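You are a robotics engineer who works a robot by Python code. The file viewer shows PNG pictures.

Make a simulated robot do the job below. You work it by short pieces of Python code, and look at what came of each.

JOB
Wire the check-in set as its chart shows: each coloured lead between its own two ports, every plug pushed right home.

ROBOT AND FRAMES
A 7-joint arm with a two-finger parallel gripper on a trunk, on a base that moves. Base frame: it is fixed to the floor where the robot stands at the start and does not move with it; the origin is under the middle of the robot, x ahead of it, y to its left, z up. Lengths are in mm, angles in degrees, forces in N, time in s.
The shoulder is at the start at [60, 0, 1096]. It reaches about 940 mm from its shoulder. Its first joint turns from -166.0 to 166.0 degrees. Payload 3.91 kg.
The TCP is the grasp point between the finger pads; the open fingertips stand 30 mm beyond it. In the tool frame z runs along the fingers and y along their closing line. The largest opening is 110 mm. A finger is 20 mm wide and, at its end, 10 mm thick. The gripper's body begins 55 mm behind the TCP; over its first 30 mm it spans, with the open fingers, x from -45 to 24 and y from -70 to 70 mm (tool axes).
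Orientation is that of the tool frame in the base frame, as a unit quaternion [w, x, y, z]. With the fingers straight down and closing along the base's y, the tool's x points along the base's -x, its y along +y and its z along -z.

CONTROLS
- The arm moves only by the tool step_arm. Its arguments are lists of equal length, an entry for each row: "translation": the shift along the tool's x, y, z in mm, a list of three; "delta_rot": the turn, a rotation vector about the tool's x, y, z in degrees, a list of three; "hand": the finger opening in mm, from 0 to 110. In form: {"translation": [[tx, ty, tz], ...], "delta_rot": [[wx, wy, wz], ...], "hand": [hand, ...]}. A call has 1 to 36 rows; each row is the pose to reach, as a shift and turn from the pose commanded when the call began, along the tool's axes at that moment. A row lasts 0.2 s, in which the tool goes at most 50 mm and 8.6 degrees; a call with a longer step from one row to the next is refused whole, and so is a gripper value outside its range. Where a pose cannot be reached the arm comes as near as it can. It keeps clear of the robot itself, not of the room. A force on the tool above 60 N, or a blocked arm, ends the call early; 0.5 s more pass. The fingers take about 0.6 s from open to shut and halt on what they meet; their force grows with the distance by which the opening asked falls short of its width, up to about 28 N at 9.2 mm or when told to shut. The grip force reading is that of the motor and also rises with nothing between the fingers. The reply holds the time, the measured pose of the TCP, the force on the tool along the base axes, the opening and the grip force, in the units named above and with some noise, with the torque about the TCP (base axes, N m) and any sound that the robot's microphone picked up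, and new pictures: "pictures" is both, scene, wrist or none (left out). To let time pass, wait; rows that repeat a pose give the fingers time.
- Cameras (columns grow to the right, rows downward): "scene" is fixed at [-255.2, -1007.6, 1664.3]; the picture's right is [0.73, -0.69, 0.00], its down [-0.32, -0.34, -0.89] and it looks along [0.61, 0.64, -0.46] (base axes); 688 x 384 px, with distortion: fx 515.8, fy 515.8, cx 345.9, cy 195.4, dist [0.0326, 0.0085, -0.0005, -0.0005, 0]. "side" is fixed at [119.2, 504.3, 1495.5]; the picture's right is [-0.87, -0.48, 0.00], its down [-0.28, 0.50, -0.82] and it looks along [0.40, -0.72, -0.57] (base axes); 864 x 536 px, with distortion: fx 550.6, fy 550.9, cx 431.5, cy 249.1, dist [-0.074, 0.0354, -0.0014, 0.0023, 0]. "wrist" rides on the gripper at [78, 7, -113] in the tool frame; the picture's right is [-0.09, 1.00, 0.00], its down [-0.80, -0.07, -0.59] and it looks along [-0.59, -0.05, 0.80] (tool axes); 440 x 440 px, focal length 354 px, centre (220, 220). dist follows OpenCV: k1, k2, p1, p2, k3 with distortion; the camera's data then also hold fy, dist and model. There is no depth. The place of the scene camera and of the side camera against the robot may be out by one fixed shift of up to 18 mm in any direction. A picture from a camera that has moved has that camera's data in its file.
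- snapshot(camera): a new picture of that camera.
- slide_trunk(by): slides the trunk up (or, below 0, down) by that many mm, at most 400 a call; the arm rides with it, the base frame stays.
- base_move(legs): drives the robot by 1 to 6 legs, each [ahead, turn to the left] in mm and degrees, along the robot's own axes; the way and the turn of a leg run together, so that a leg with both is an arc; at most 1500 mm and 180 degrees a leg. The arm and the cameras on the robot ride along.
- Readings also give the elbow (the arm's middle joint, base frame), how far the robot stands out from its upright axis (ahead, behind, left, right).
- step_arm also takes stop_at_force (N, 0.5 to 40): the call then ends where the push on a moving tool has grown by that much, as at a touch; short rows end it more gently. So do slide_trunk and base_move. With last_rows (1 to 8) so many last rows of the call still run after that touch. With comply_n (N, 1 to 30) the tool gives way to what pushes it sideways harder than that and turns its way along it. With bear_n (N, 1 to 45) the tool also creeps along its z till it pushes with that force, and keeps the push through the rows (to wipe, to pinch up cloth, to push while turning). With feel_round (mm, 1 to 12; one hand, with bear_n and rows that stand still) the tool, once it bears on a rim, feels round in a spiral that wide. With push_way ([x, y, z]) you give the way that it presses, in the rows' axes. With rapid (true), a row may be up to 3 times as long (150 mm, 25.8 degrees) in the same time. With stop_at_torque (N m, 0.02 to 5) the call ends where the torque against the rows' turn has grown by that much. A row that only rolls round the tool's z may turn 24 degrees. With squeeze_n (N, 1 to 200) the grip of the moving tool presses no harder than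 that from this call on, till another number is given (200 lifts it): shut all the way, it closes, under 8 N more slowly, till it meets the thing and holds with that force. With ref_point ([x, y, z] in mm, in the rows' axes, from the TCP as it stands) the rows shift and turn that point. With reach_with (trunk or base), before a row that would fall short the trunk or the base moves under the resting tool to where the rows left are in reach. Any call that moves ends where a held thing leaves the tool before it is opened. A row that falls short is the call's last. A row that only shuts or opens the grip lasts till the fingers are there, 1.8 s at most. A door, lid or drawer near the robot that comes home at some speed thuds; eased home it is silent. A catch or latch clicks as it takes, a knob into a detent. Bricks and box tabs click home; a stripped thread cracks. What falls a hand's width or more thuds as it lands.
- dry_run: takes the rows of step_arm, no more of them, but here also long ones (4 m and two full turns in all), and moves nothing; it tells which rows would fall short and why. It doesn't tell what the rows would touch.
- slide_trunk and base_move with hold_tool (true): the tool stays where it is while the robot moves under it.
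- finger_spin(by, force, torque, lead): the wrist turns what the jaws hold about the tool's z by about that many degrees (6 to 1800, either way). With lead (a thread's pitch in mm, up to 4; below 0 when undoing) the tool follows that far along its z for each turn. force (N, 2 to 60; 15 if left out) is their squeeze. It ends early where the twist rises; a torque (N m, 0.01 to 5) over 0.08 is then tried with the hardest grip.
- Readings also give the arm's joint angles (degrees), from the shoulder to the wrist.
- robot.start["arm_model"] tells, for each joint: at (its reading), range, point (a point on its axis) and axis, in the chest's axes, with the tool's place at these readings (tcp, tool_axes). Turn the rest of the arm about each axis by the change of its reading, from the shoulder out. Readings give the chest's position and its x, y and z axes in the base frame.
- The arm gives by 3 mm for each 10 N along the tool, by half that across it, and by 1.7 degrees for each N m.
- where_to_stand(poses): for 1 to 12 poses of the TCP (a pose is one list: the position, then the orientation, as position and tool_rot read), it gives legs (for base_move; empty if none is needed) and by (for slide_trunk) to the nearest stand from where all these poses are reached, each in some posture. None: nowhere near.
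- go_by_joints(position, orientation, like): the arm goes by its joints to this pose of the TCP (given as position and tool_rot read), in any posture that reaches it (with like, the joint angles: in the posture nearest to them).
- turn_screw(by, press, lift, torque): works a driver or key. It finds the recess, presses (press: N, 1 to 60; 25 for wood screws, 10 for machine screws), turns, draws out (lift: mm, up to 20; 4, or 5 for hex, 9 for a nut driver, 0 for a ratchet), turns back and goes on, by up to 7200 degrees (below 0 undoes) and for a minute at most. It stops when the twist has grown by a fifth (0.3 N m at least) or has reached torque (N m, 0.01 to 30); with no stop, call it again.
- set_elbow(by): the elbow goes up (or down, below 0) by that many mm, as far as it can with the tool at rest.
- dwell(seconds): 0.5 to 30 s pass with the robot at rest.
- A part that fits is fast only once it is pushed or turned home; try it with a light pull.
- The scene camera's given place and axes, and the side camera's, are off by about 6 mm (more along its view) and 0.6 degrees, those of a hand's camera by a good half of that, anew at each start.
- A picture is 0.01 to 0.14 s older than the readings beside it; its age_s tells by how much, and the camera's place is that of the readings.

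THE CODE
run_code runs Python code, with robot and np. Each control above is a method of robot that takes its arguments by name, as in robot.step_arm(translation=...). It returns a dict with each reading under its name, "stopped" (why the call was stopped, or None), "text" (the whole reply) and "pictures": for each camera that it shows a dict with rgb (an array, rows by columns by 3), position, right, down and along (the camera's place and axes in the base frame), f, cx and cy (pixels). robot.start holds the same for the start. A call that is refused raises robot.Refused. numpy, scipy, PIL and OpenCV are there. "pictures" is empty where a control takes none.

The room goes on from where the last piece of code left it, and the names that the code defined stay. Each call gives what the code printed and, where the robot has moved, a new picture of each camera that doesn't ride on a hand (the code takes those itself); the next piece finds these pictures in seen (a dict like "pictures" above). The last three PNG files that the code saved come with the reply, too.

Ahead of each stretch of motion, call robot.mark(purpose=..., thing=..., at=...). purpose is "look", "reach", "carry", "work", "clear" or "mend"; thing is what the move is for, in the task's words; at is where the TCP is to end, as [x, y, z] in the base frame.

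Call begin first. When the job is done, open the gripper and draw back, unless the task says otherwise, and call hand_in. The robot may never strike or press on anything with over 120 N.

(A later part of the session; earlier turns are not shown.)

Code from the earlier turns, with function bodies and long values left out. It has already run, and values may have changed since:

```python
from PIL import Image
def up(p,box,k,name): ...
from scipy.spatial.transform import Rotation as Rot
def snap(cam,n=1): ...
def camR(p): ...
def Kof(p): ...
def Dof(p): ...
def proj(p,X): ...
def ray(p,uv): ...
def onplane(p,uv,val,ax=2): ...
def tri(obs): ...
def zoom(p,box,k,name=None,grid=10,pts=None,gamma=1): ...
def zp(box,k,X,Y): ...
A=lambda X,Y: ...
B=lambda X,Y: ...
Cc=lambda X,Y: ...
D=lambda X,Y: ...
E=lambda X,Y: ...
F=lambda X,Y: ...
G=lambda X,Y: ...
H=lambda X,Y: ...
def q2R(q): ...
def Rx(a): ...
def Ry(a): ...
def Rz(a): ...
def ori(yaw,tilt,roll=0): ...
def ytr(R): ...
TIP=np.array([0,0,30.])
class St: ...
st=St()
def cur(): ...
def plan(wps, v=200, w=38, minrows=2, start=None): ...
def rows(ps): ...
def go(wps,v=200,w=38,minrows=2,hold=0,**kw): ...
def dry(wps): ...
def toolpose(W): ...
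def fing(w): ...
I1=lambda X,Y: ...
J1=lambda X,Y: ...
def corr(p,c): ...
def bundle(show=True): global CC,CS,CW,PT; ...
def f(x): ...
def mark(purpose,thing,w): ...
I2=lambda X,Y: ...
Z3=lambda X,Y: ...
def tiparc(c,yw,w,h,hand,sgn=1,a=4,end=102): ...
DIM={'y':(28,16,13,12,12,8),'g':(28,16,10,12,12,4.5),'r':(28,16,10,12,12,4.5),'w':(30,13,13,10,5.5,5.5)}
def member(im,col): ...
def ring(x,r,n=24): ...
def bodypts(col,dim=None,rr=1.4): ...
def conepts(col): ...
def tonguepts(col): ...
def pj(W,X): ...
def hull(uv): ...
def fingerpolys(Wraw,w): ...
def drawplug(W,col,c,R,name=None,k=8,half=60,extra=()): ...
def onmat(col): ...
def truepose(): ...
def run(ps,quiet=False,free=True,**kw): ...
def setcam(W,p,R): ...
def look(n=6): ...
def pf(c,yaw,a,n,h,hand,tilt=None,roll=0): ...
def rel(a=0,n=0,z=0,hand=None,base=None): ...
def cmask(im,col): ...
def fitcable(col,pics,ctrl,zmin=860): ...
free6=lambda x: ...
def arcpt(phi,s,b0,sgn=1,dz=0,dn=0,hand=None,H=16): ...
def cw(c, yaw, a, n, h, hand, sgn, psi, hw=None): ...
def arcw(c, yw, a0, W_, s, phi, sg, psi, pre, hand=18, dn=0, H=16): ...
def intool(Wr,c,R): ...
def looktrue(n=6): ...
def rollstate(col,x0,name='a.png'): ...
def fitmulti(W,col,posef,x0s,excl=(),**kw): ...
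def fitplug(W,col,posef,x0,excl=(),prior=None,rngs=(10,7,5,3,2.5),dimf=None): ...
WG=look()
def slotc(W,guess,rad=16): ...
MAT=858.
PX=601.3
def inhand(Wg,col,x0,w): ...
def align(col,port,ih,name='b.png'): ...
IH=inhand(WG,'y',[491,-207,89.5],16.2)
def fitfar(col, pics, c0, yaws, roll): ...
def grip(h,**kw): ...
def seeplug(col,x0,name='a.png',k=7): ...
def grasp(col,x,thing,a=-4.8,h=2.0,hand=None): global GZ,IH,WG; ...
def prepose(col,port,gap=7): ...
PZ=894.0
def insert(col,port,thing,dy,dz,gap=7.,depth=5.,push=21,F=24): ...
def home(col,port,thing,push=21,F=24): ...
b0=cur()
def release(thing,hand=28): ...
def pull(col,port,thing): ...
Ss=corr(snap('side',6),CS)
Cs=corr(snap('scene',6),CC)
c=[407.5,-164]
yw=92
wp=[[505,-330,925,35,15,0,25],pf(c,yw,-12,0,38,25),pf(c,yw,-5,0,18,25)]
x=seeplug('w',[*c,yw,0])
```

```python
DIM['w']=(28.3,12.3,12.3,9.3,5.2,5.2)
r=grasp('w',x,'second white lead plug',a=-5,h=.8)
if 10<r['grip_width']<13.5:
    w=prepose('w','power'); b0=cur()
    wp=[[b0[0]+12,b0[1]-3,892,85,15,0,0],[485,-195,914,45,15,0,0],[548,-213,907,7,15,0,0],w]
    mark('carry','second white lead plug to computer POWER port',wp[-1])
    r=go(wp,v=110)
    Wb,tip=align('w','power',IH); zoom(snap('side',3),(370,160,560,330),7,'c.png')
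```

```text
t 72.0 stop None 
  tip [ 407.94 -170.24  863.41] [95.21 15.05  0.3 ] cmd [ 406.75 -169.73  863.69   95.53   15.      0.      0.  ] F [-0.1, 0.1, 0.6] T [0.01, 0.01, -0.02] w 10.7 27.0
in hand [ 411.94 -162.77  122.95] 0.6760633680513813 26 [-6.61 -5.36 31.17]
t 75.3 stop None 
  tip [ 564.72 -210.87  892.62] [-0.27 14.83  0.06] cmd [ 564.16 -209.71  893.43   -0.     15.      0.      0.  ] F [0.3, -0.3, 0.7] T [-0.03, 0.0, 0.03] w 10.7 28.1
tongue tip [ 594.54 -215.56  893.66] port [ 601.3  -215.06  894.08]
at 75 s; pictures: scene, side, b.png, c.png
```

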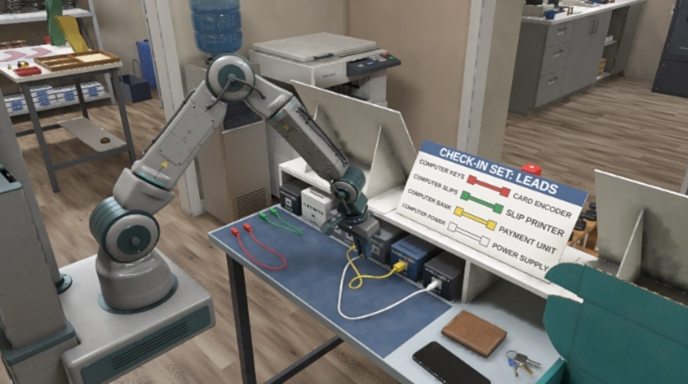

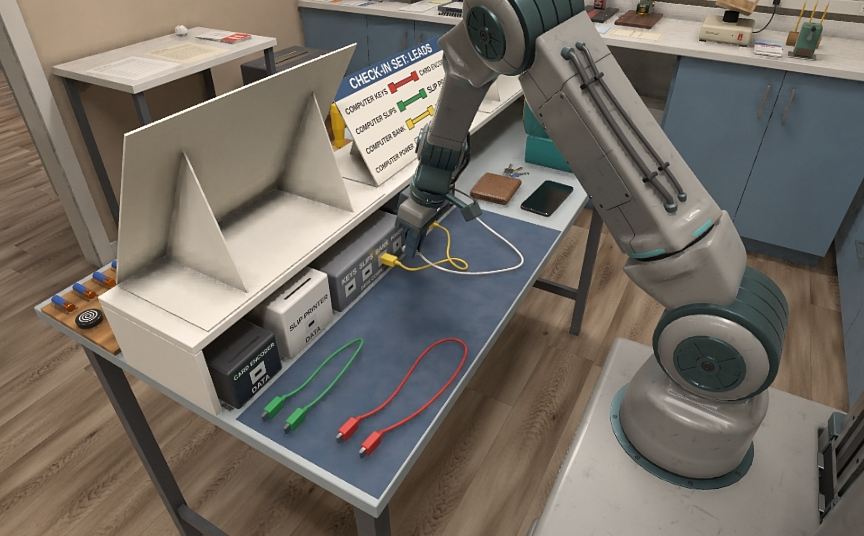

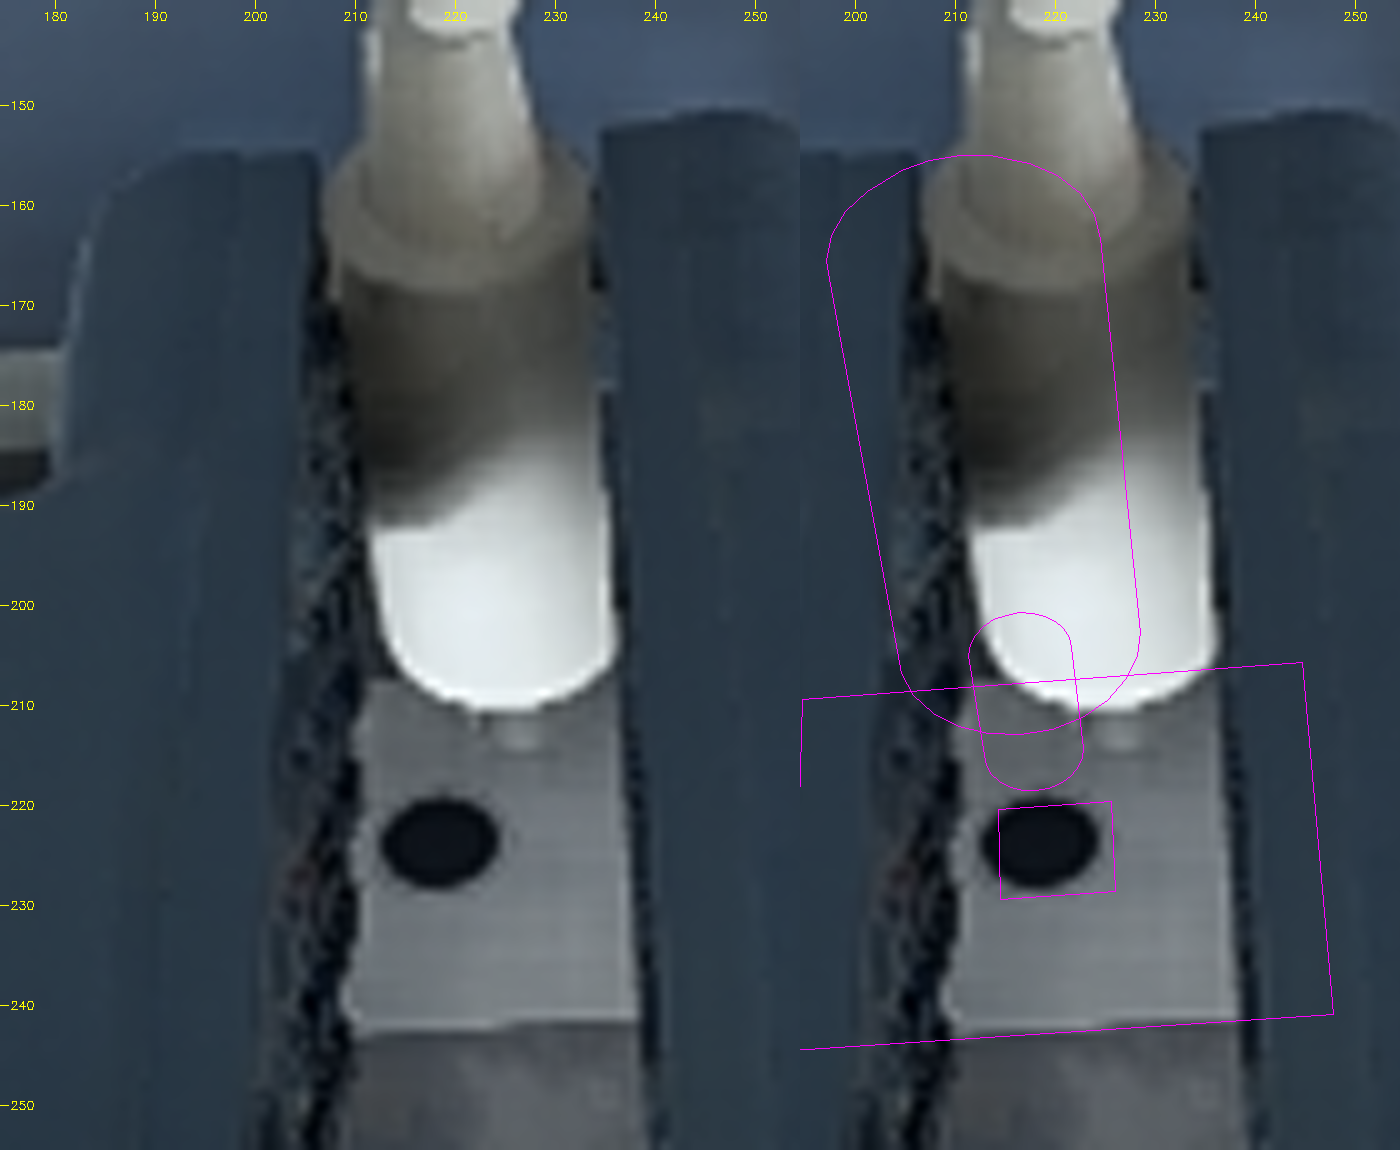

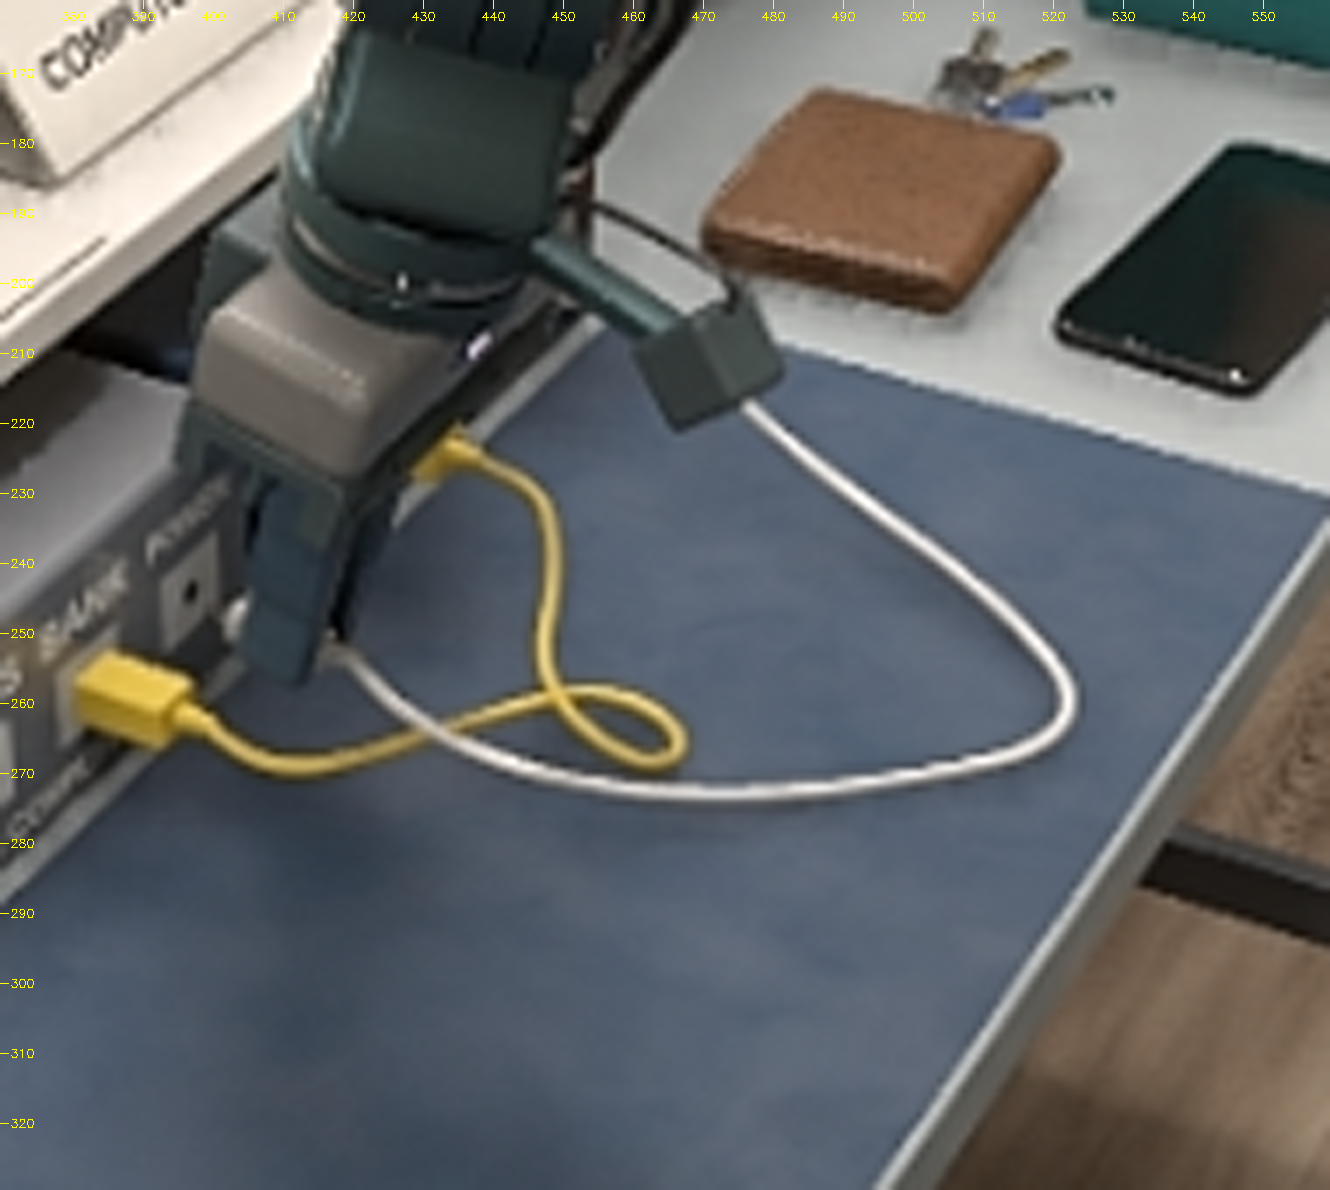

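```python
def inhand(Wg,col,x0,w):
    p,Rt=toolpose(Wg); yw=ytr(Rt)[0]; t=p+Rt@TIP; Rp=Rz(yw)
    posef=lambda x:(np.r_[(t+Rp@[x[0],-.95,0])[:2],MAT+DIM[col][2]/2],Rp)
    x,e,n=fitplug(corr(Wg,CW),col,posef,[(Rp.T@(np.r_[x0[:2],0]-t))[0]],fingerpolys(Wg,w),rngs=(6,4,3))
    print('in hand',x,e,n,Rt.T@(posef(x)[0]-p)); return intool(Wg,*posef(x))
IH=inhand(WG,'w',x,10.7); Wb,tip=align('w','power',IH)
P=onplane(Wb,slotc(Wb,np.array([218.5,223.8]),10),PX,0); print(P,P-tip)
def insert(col,port,thing,dy,dz,gap=7.,depth=5.,push=21,F=23):
    b0=cur(); wp=[rel(3,dy,dz,base=b0),rel(gap+depth,dy,dz,base=b0)]
    mark('work',thing,rel(gap+DIM[col][3],dy,dz,base=b0))
    r=go(wp,v=16,stop_at_force=11,free=False)
    if r['stopped'] or r['ft_force'][0]<-6: print('NOT IN'); align(col,port,IH); return False
    return home(col,port,thing,push,F)
insert('w','power','second white lead plug into computer POWER port',-4.7,0.2,gap=8.5,push=19,F=22)
```

```text
in hand [5.22] 0.2944652644065732 19 [-5.19 -0.95 30.8 ]
tongue tip [ 593.07 -211.15  893.66] port [ 601.3  -215.06  894.08]
[ 601.3  -215.98  893.5 ] [ 8.23 -4.83 -0.16]
t 76.9 stop None 
  tip [ 575.57 -214.79  893.8 ] [-0.21 14.64  0.11] cmd [ 577.9  -214.88  893.31   -0.05   14.97    0.01    0.  ] F [-5.2, 0.8, 0.1] T [0.03, 0.15, -0.01] w 10.7 28.2
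t 78.9 stop stopped in row 7: the force on the tool changed by as much as was asked; the commanded pose now lies on the row's line, as far along as the tool got 
  tip [ 582.96 -214.87  893.31] [-0.26 14.07 -0.01] cmd [ 596.9  -214.74  893.33   -0.05   14.97    0.01    0.  ] F [-5.1, -0.1, 1.3] T [0.01, 0.13, -0.03] w 10.7 28.4
    {'heard': 'snap'}
tongue tip [ 612.09 -215.82  893.99] port [ 601.3  -215.06  894.08]
t 79.6 stop None 
  tip [ 582.94 -214.19  893.18] [-0.22 14.91  0.  ] cmd [ 578.42 -214.83  893.43   -0.05   14.97    0.01    0.  ] F [4.7, -1.8, -1.2] T [-0.05, -0.1, -0.02] w 10.7 28.0
tongue tip [ 607.09 -215.81  893.99] port [ 601.3  -215.06  894.08]
at 80 s; pictures: scene, side, a.png, b.png
```

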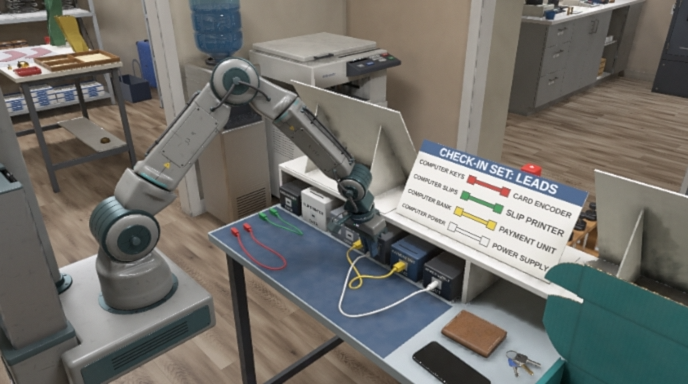

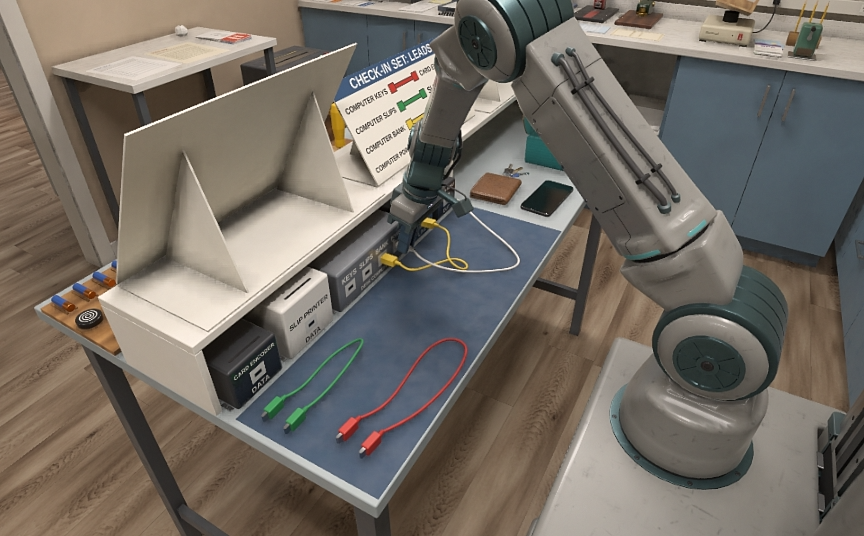

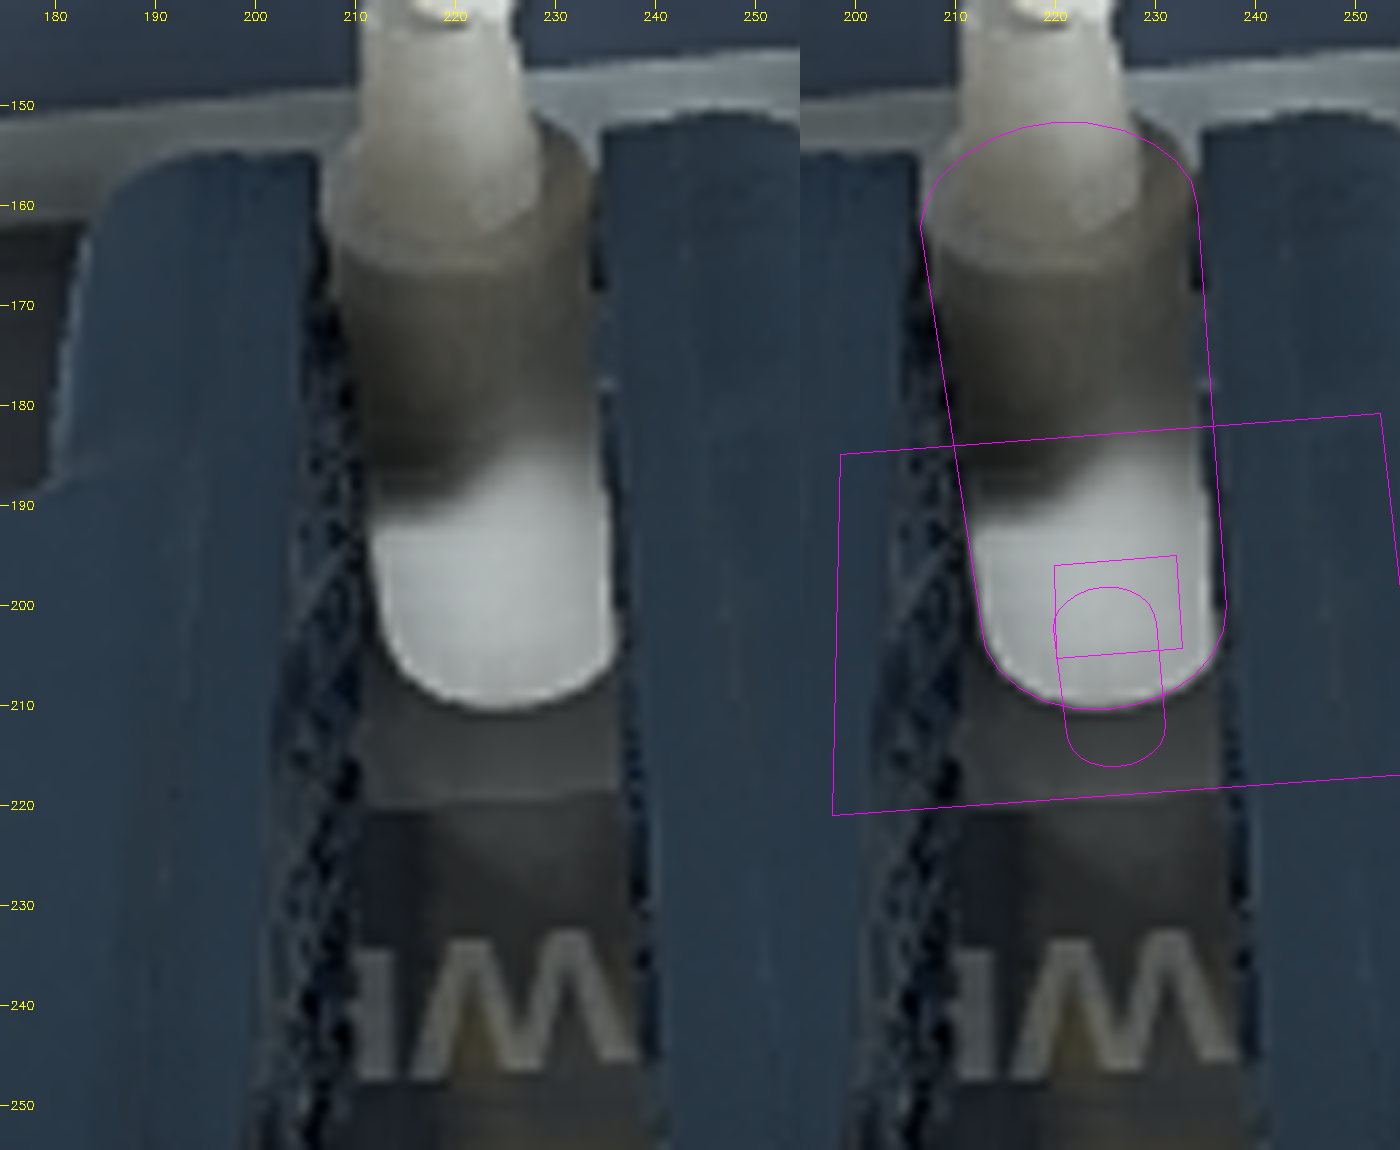

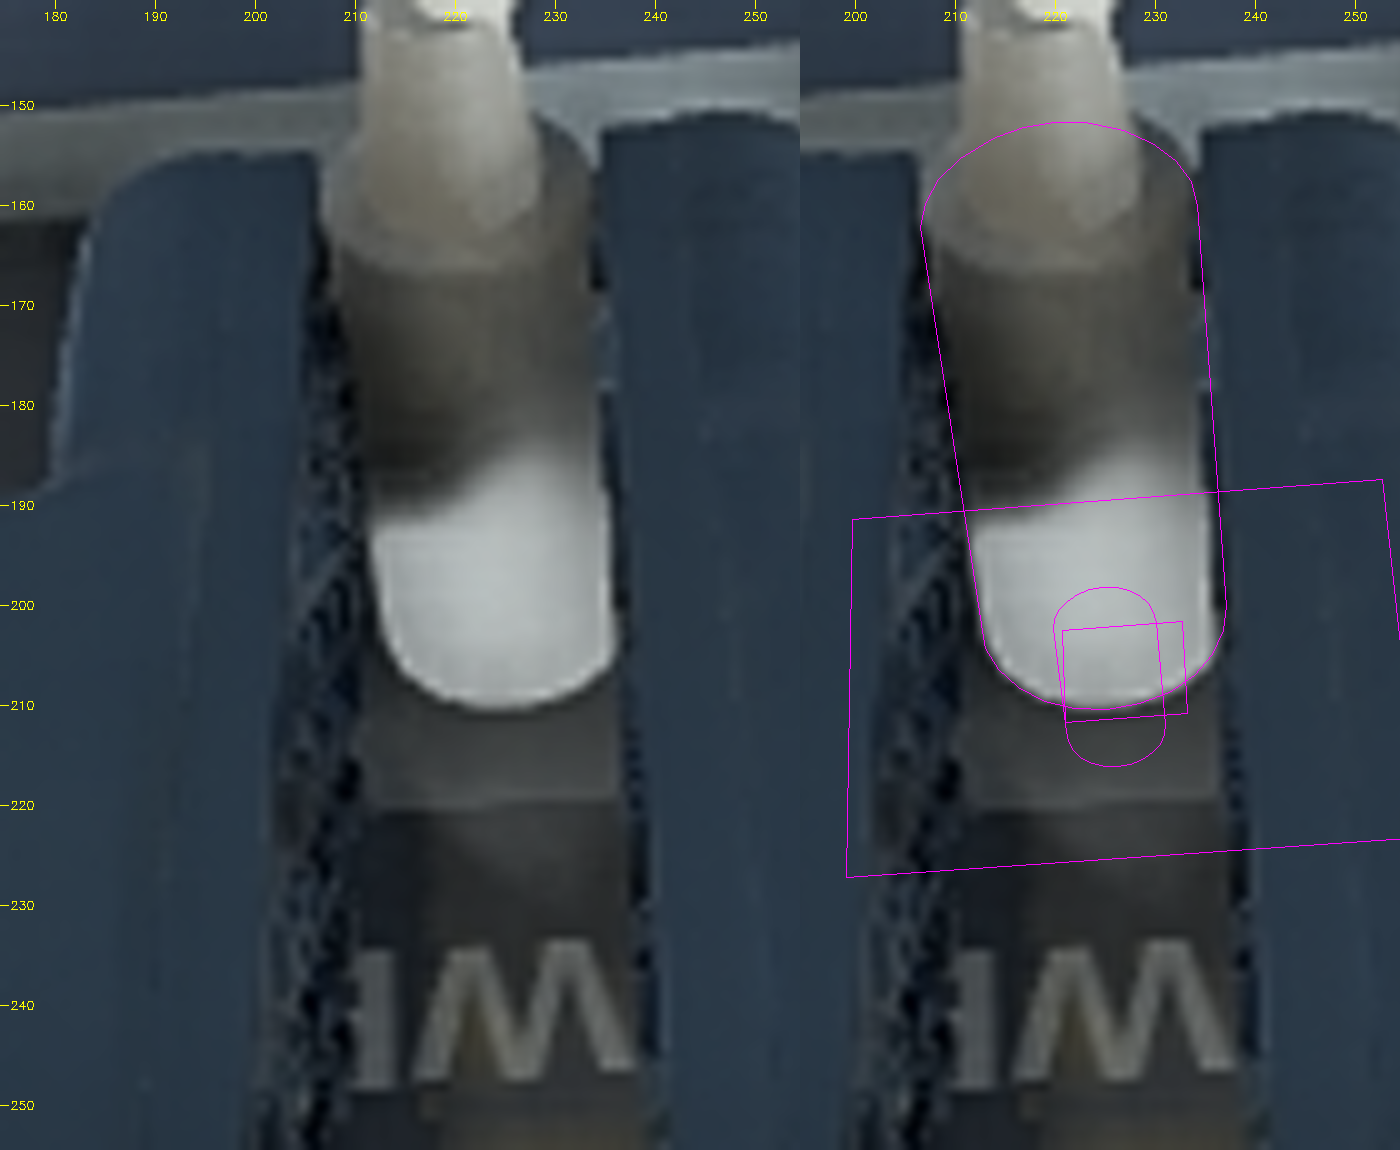

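```python
DIM['g']=DIM['r']=(27.4,17,10,12.3,12,4.5)
Ss=corr(snap('side',8),CS); Cs=corr(snap('scene',8),CC); ims=[]
for col,uv in[('g',(273,407)),('g',(295,419)),('r',(347.5,428)),('r',(371,443))]:
    xs=fitfar(col,[Ss,Cs],onplane(Ss,uv,866.5),[86,92],90); ims.append(drawplug(Ss,col,*onmat(col)([*xs[0],90]),k=9,half=20))
Image.fromarray(np.hstack(ims)).save('a.png')
print('encoder top corners',[onplane(Ss,q,601,0) for q in [A(195,800),A(513,517)]],'printer',[onplane(Ss,q,601,0) for q in [A(575,372),A(888,100)]])
print('gusset',onplane(Ss,A(335,230),997.4),'wall foot',onplane(Ss,A(112,1088),857.5),onplane(Ss,A(152,1058),857.5))
# hand model and boxes for a clearance test
def boxpts(x0,x1,y0,y1,z0,z1,d=4): return np.array(np.meshgrid(np.linspace(x0,x1,int((x1-x0)/d)+2),np.linspace(y0,y1,int((y1-y0)/d)+2),np.linspace(z0,z1,int((z1-z0)/d)+2))).reshape(3,-1).T
HAND=np.vstack([boxpts(-24,24,-57,57,-95,-55),boxpts(-45,-24,-16,16,-95,-55),boxpts(62,105,-10,24,-140,-100)]+[ring(0,r_)[:,[1,2,0]]+[0,0,z] for r_,z in[(42,-100),(45,-115),(48,-135),(48,-160),(56,-205)]])
OBST={'enc':([599,110,850],[800,210,934]),'prn':([599,-17,850],[800,96,957]),'pc':([600,-242,850],[800,-31,939]),'shelf':([615,-900,983],[900,230,997]),'wall':([615,213,850],[900,230,997])}
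def clear(ws):
    out={}
    for w in ws:
        p,R=(w[0],w[1]) if isinstance(w,tuple) else (np.array(w[:3])-ori(*w[3:6])@TIP,ori(*w[3:6])); X=p+HAND@R.T
        for k,(lo,hi) in OBST.items(): out[k]=min(out.get(k,999),round(float(np.linalg.norm(np.maximum(0,np.maximum(lo-X,X-hi)),axis=1).min()),1))
    return out
for ps_ in (10,15,18,22): print(ps_,clear([cw([521,177],90,-12,1,17,19,1,ps_)]),clear([cw([521,177],90,-12,16,11.5,19,1,ps_)]))
```

```text
[555.85 179.85  89.97] 0.3569028573618589 32
[556.58 180.67  92.58] 0.2790898930512932 14
[515.74 180.02  90.1 ] 0.38164236022225734 32
[516.16 180.19  86.98] 0.18563605492277943 15
[443.21 155.76  84.7 ] 0.4987568888620885 33
[444.41 158.42  87.51] 0.1973955298871881 14
[403.5  159.06  82.47] 0.5172180471891804 33
[404.05 162.02  84.61] 0.11093378044195598 14
encoder top corners [array([601.  , 205.24, 933.23]), array([601.  , 116.15, 934.49])] printer [array([601.  ,  92.19, 956.07]), array([601.  , -12.25, 957.94])]
gusset [634.85 116.44 997.4 ] wall foot [623.92 228.53 857.5 ] [622.58 218.94 857.5 ]
10 {'enc': 8.9, 'prn': 28.6, 'pc': 89.3, 'shelf': 6.4, 'wall': 39.4} {'enc': 14.7, 'prn': 28.8, 'pc': 95.6, 'shelf': 21.4, 'wall': 46.6}
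15 {'enc': 1.7, 'prn': 26.6, 'pc': 84.3, 'shelf': 0.0, 'wall': 37.8} {'enc': 7.6, 'prn': 25.1, 'pc': 89.5, 'shelf': 12.2, 'wall': 43.0}
18 {'enc': 0.0, 'prn': 25.2, 'pc': 81.6, 'shelf': 0.0, 'wall': 37.3} {'enc': 3.1, 'prn': 23.8, 'pc': 85.9, 'shelf': 10.7, 'wall': 41.3}
22 {'enc': 0.0, 'prn': 21.9, 'pc': 78.2, 'shelf': 0.0, 'wall': 33.9} {'enc': 0.0, 'prn': 23.1, 'pc': 81.2, 'shelf': 0.8, 'wall': 39.6}
at 80 s; pictures: a.png
```

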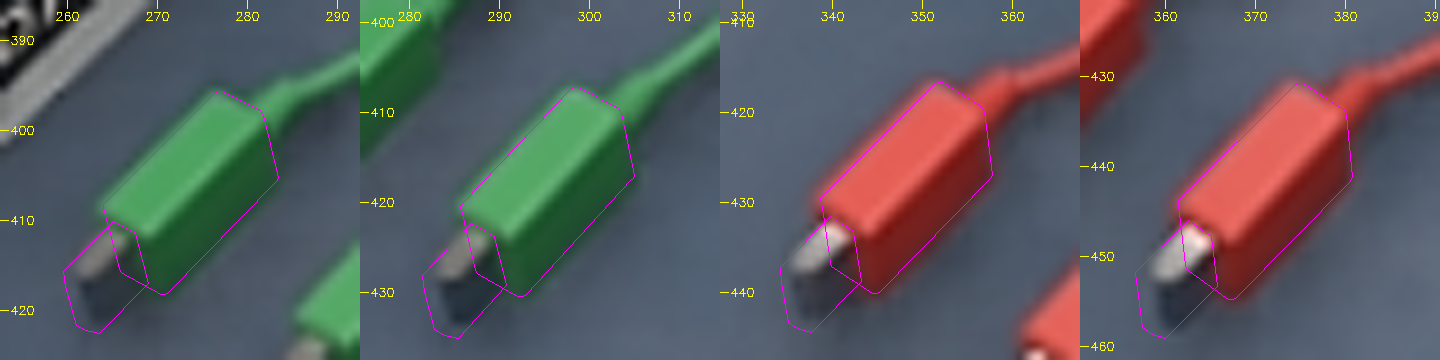

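```python
DIM['g']=DIM['r']=(27.4,17,10,10.3,12,4.5)
release('second white lead plug',24)
c=[516,180]; yw=89.5; a0=-13.8
wp=[[530,-140,935,15,15,0,22],[505,80,930,68,15,4,19],cw(c,yw,a0-8,3,38,19,1,8,hw=9.5),cw(c,yw,a0,1.7,23,19,1,10,hw=9.5)]
ps=plan(wp,v=190); print(len(ps),clear(ps))
mark('reach','green lead plug',wp[-1])
r=run(ps)
x=seeplug('g',[*c,yw,90]); zoom(st.W,(0,0,440,300),3,'b.png',grid=20)
pf_=lambda x:(np.array([x[0],x[1],MAT+x[4]/2]),Rz(x[2])@Rx(90))
for x0 in([*x[:3]],[556,180,90]): print(fitplug(corr(st.W,CW),'g',pf_,x0+[27.4,17,10],fingerpolys(st.W,19),dimf=lambda x:tuple(x[3:]),prior=lambda x:(x[3:]-[27.4,17,10])*.5))
```

```text
t 81.4 stop None 
  tip [ 572.72 -215.    911.95] [-0.45 15.   -0.09] cmd [ 573.78 -214.63  913.36   -0.05   14.97    0.01   24.  ] F [-1.1, -0.2, -0.3] T [-0.02, -0.01, 0.02] w 24.4 0.0
17 {'enc': 16.2, 'prn': 27.3, 'pc': 71.5, 'shelf': 13.0, 'wall': 41.5}
t 85.3 stop None 
  tip [522.32 175.4  886.5 ] [90.07 14.97 10.28] cmd [524.07 175.79 884.2   89.5   15.    10.    19.  ] F [-0.7, -0.1, 0.0] T [-0.01, 0.01, 0.02] w 17.8 0.0
plug [518.34 180.48  90.14  88.77] 0.6199592709783738 84
(array([518.6 , 181.27,  90.63,  27.63,  16.06,  11.25]), 0.5057003250151155, 92)
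(array([558.59, 180.93,  89.5 ,  27.02,  16.67,  11.39]), 0.22054247964495985, 77)
at 85 s; pictures: scene, side, a.png, b.png
```

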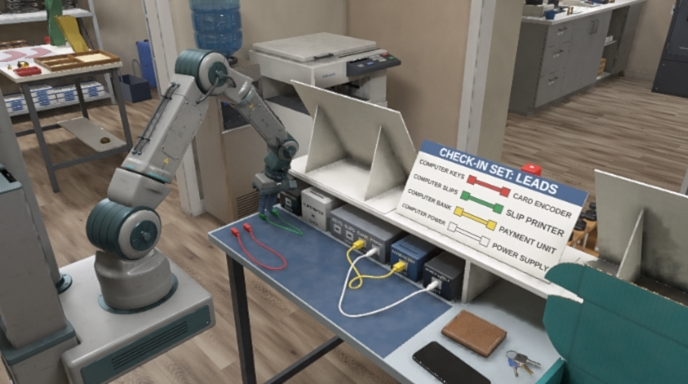

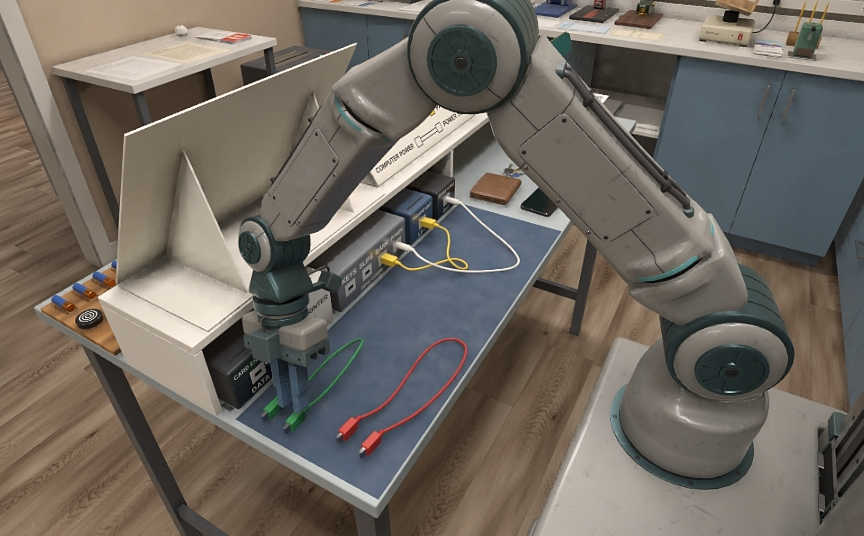

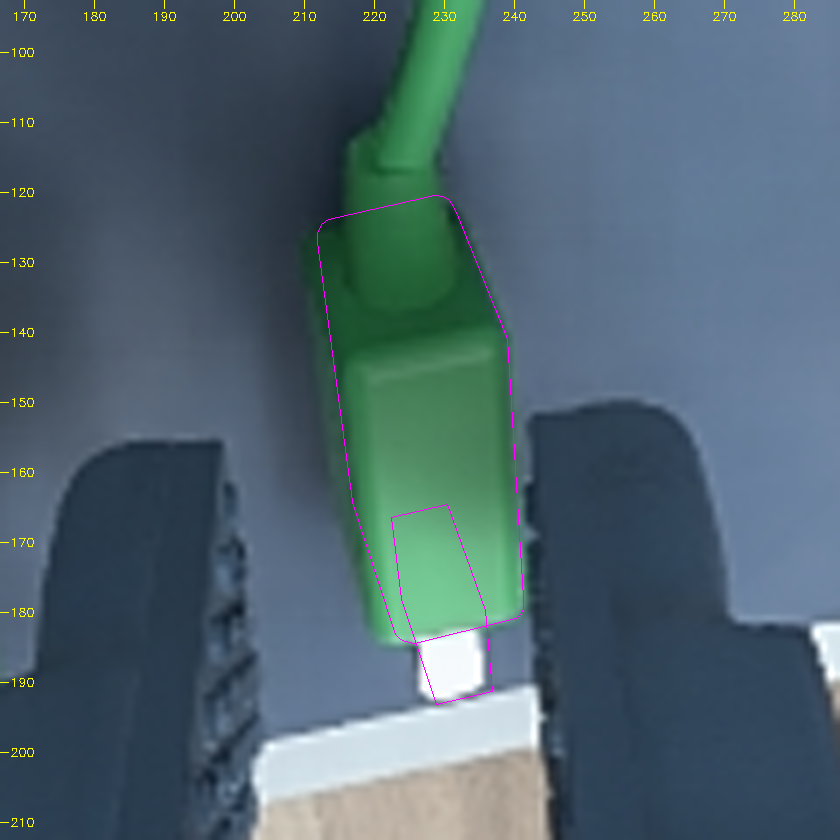

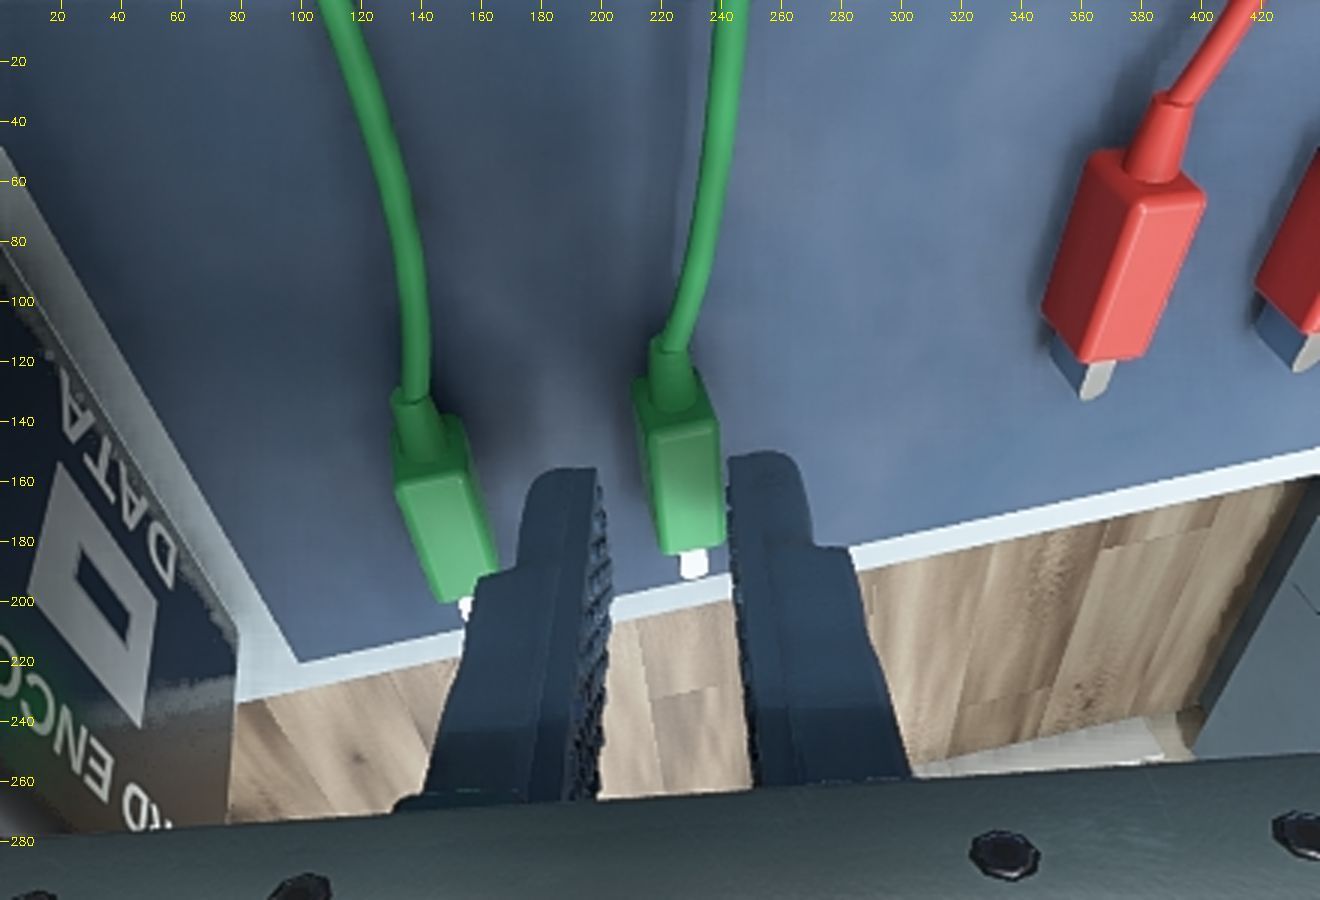

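```python
print(st.r['chest position'],st.r['chest axes'][0])
DIM['g']=DIM['r']=(27.4,16.5,11.4,10.5,12,4.5)
def adopt(g=.6):
    st.R=st.R@Rot.from_rotvec(g*Rot.from_matrix(st.R.T@st.tR).as_rotvec()).as_matrix(); st.p=st.p+g*(st.tp-st.p)
adopt(.65)
x=seeplug('g',[518,180.5,90,90]); WH=st.W
print('enc port',onplane(corr(WH,CW),Z3(101,594),PZ,2),onplane(corr(WH,CW),Z3(101,594),PX,0))
print('r1',fitplug(corr(WH,CW),'r',lambda x:onmat('r')([*x,90]),[445,158,86]))
c=x[:2]; yw=x[2]; s=4.3; OFF=.95
wp=[cw(c,yw,a0,5.5-s+OFF-.4,19.5,19,1,10,hw=9.5),cw(c,yw,a0,5.5-s+OFF-.4,13.8,19,1,10,hw=9.5)]
ps=plan(wp,v=22,minrows=4); ps=[(p,R,22.2 if i<2 else 19.) for i,(p,R,h) in enumerate(ps)]; print(clear(ps))
mark('work','green lead plug',wp[-1])
r=run(ps,free=False)
xr=rollstate('g',[*c,yw,90])
```

```text
[-1.1, -0.2, 1095.5] [1.0, 0.0, 0.0]
plug [517.65 181.47  91.17  92.23] 0.46681639226763394 93
enc port [601.03 159.49 894.  ] [601.3  159.92 893.52]
r1 (array([445.87, 158.34,  84.46]), 0.3497801984106385, 117)
{'enc': 6.6, 'prn': 32.0, 'pc': 91.8, 'shelf': 10.9, 'wall': 37.4}
t 86.3 stop None 
  tip [526.32 177.17 878.55] [91.02 15.31  9.92] cmd [525.78 177.49 875.    91.17  15.    10.    19.  ] F [-0.1, 0.3, 6.1] T [0.0, 0.12, -0.05] w 19.8 1.2
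[517.04 183.23  89.62  91.87] 0.4893020058867103 60
  finger corners in plug frame [array([-15.88,  11.19,  -1.02]), array([-15.41,   8.42,  18.58])]
at 86 s; pictures: scene, side, a.png
```

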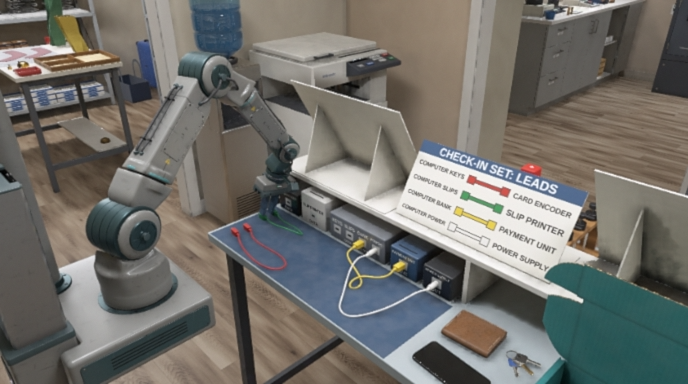

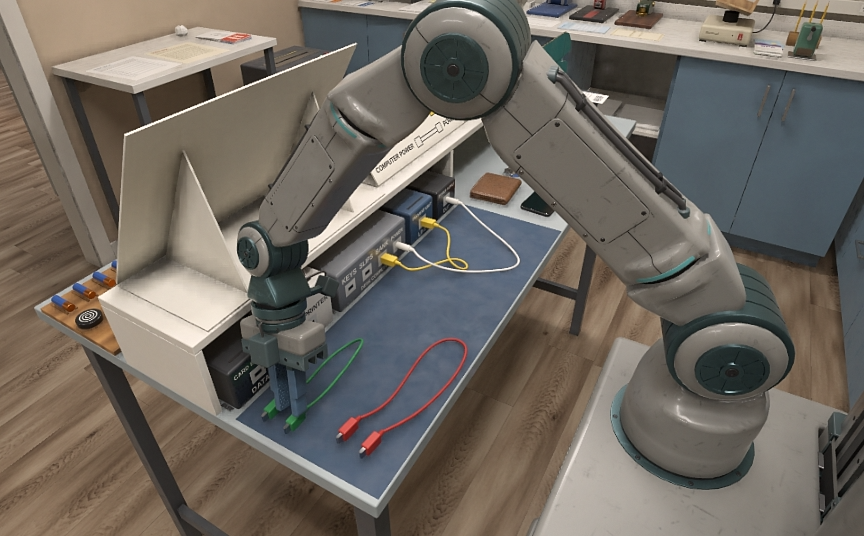

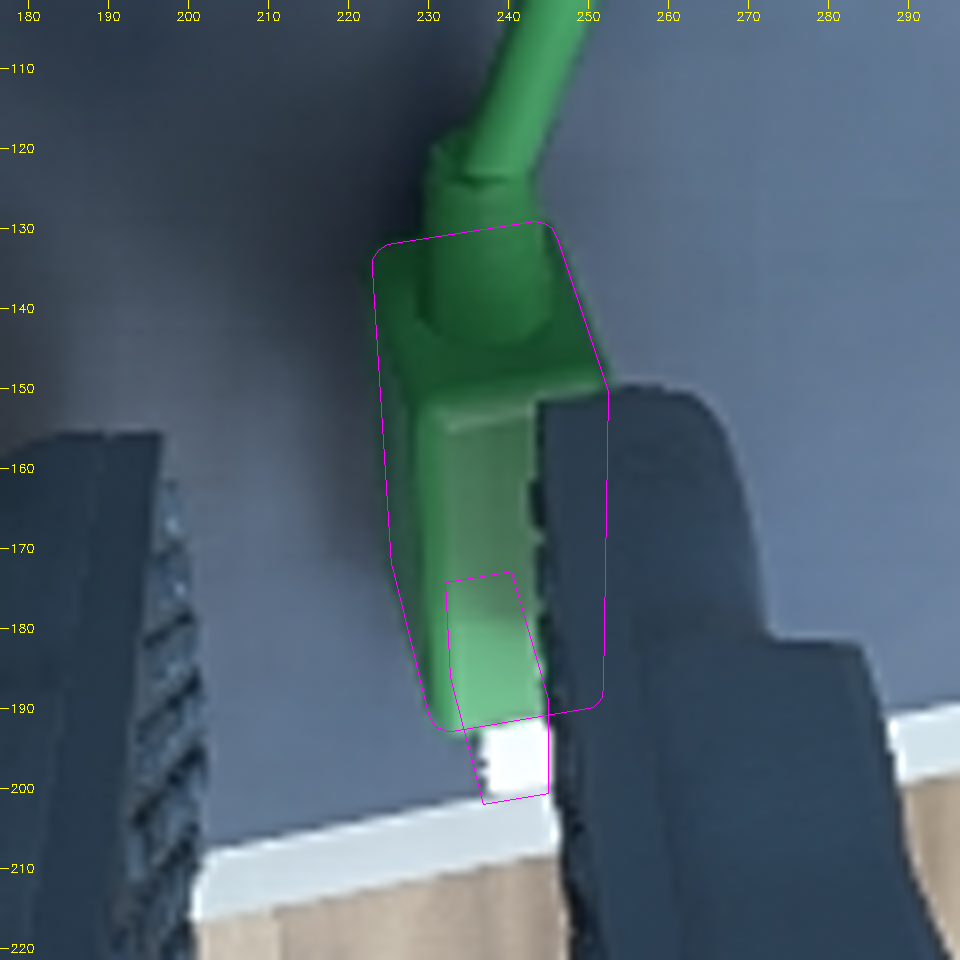

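```python
a1=a0+3; n1=5.5-s+OFF-.4
wp=[cw(c,yw,a0+.3,n1,17.6,19,1,10,hw=9.5),cw(c,yw,a1,n1,17.6,19,1,10,hw=9.5),cw(c,yw,a1,n1,14.0,19,1,10,hw=9.5)]
mark('work','green lead plug',wp[-1])
r=go(wp,v=16,free=False)
xr=rollstate('g',[*c,yw,90],'b.png')
def arcg(phi,psi,pre,s=4.4,H=16.5,dn=0):
    r_=np.hypot(s,H); t=np.radians(phi)-np.arctan2(s,H)
    n=s+(r_-(pre if t>0 else 0))*np.sin(t); h=(r_-pre)*np.cos(t) if t>0 else r_*np.cos(t)-pre
    return cw(c,yw,a1,n1+n+dn,h,19,1,psi,hw=9.5)
if r['ft_force'][2]>3:
    wp=[arcg(15,11,2.3,dn=.8),arcg(30,13,2.2,dn=.8),arcg(43,15.5,1.8,dn=.6)]
    ps=plan(wp,v=18); print(clear(ps)); mark('work','green lead plug',wp[-1])
    r=run(ps,free=False)
    xr=rollstate('g',[c[0]-8,c[1],yw,47])
```

```text
t 87.4 stop None 
  tip [527.22 179.91 877.12] [90.97 15.32  9.82] cmd [525.72 180.49 875.2   91.17  15.    10.    19.  ] F [-0.2, -0.4, 7.1] T [-0.03, 0.12, 0.01] w 19.7 0.7
[518.57 181.92  90.53  89.7 ] 0.38134713619307115 54
  finger corners in plug frame [array([-11.82,   9.93,  -1.4 ]), array([-11.66,   6.46,  17.99])]
{'enc': 7.6, 'prn': 32.5, 'pc': 94.2, 'shelf': 12.1, 'wall': 35.5}
t 89.0 stop None 
  tip [514.55 180.47 872.92] [91.11 14.95 15.43] cmd [513.58 180.24 873.74  91.17  15.    15.5   19.  ] F [0.4, -0.3, -0.5] T [0.0, 0.0, 0.0] w 19.1 0.0
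[512.18 182.51  91.88  18.99] 0.22633673154220518 105
  finger corners in plug frame [array([-11.64,   9.54,   4.01]), array([-11.89,  -9.52,   5.19])]
at 90 s; pictures: scene, side, b.png, a.png
```

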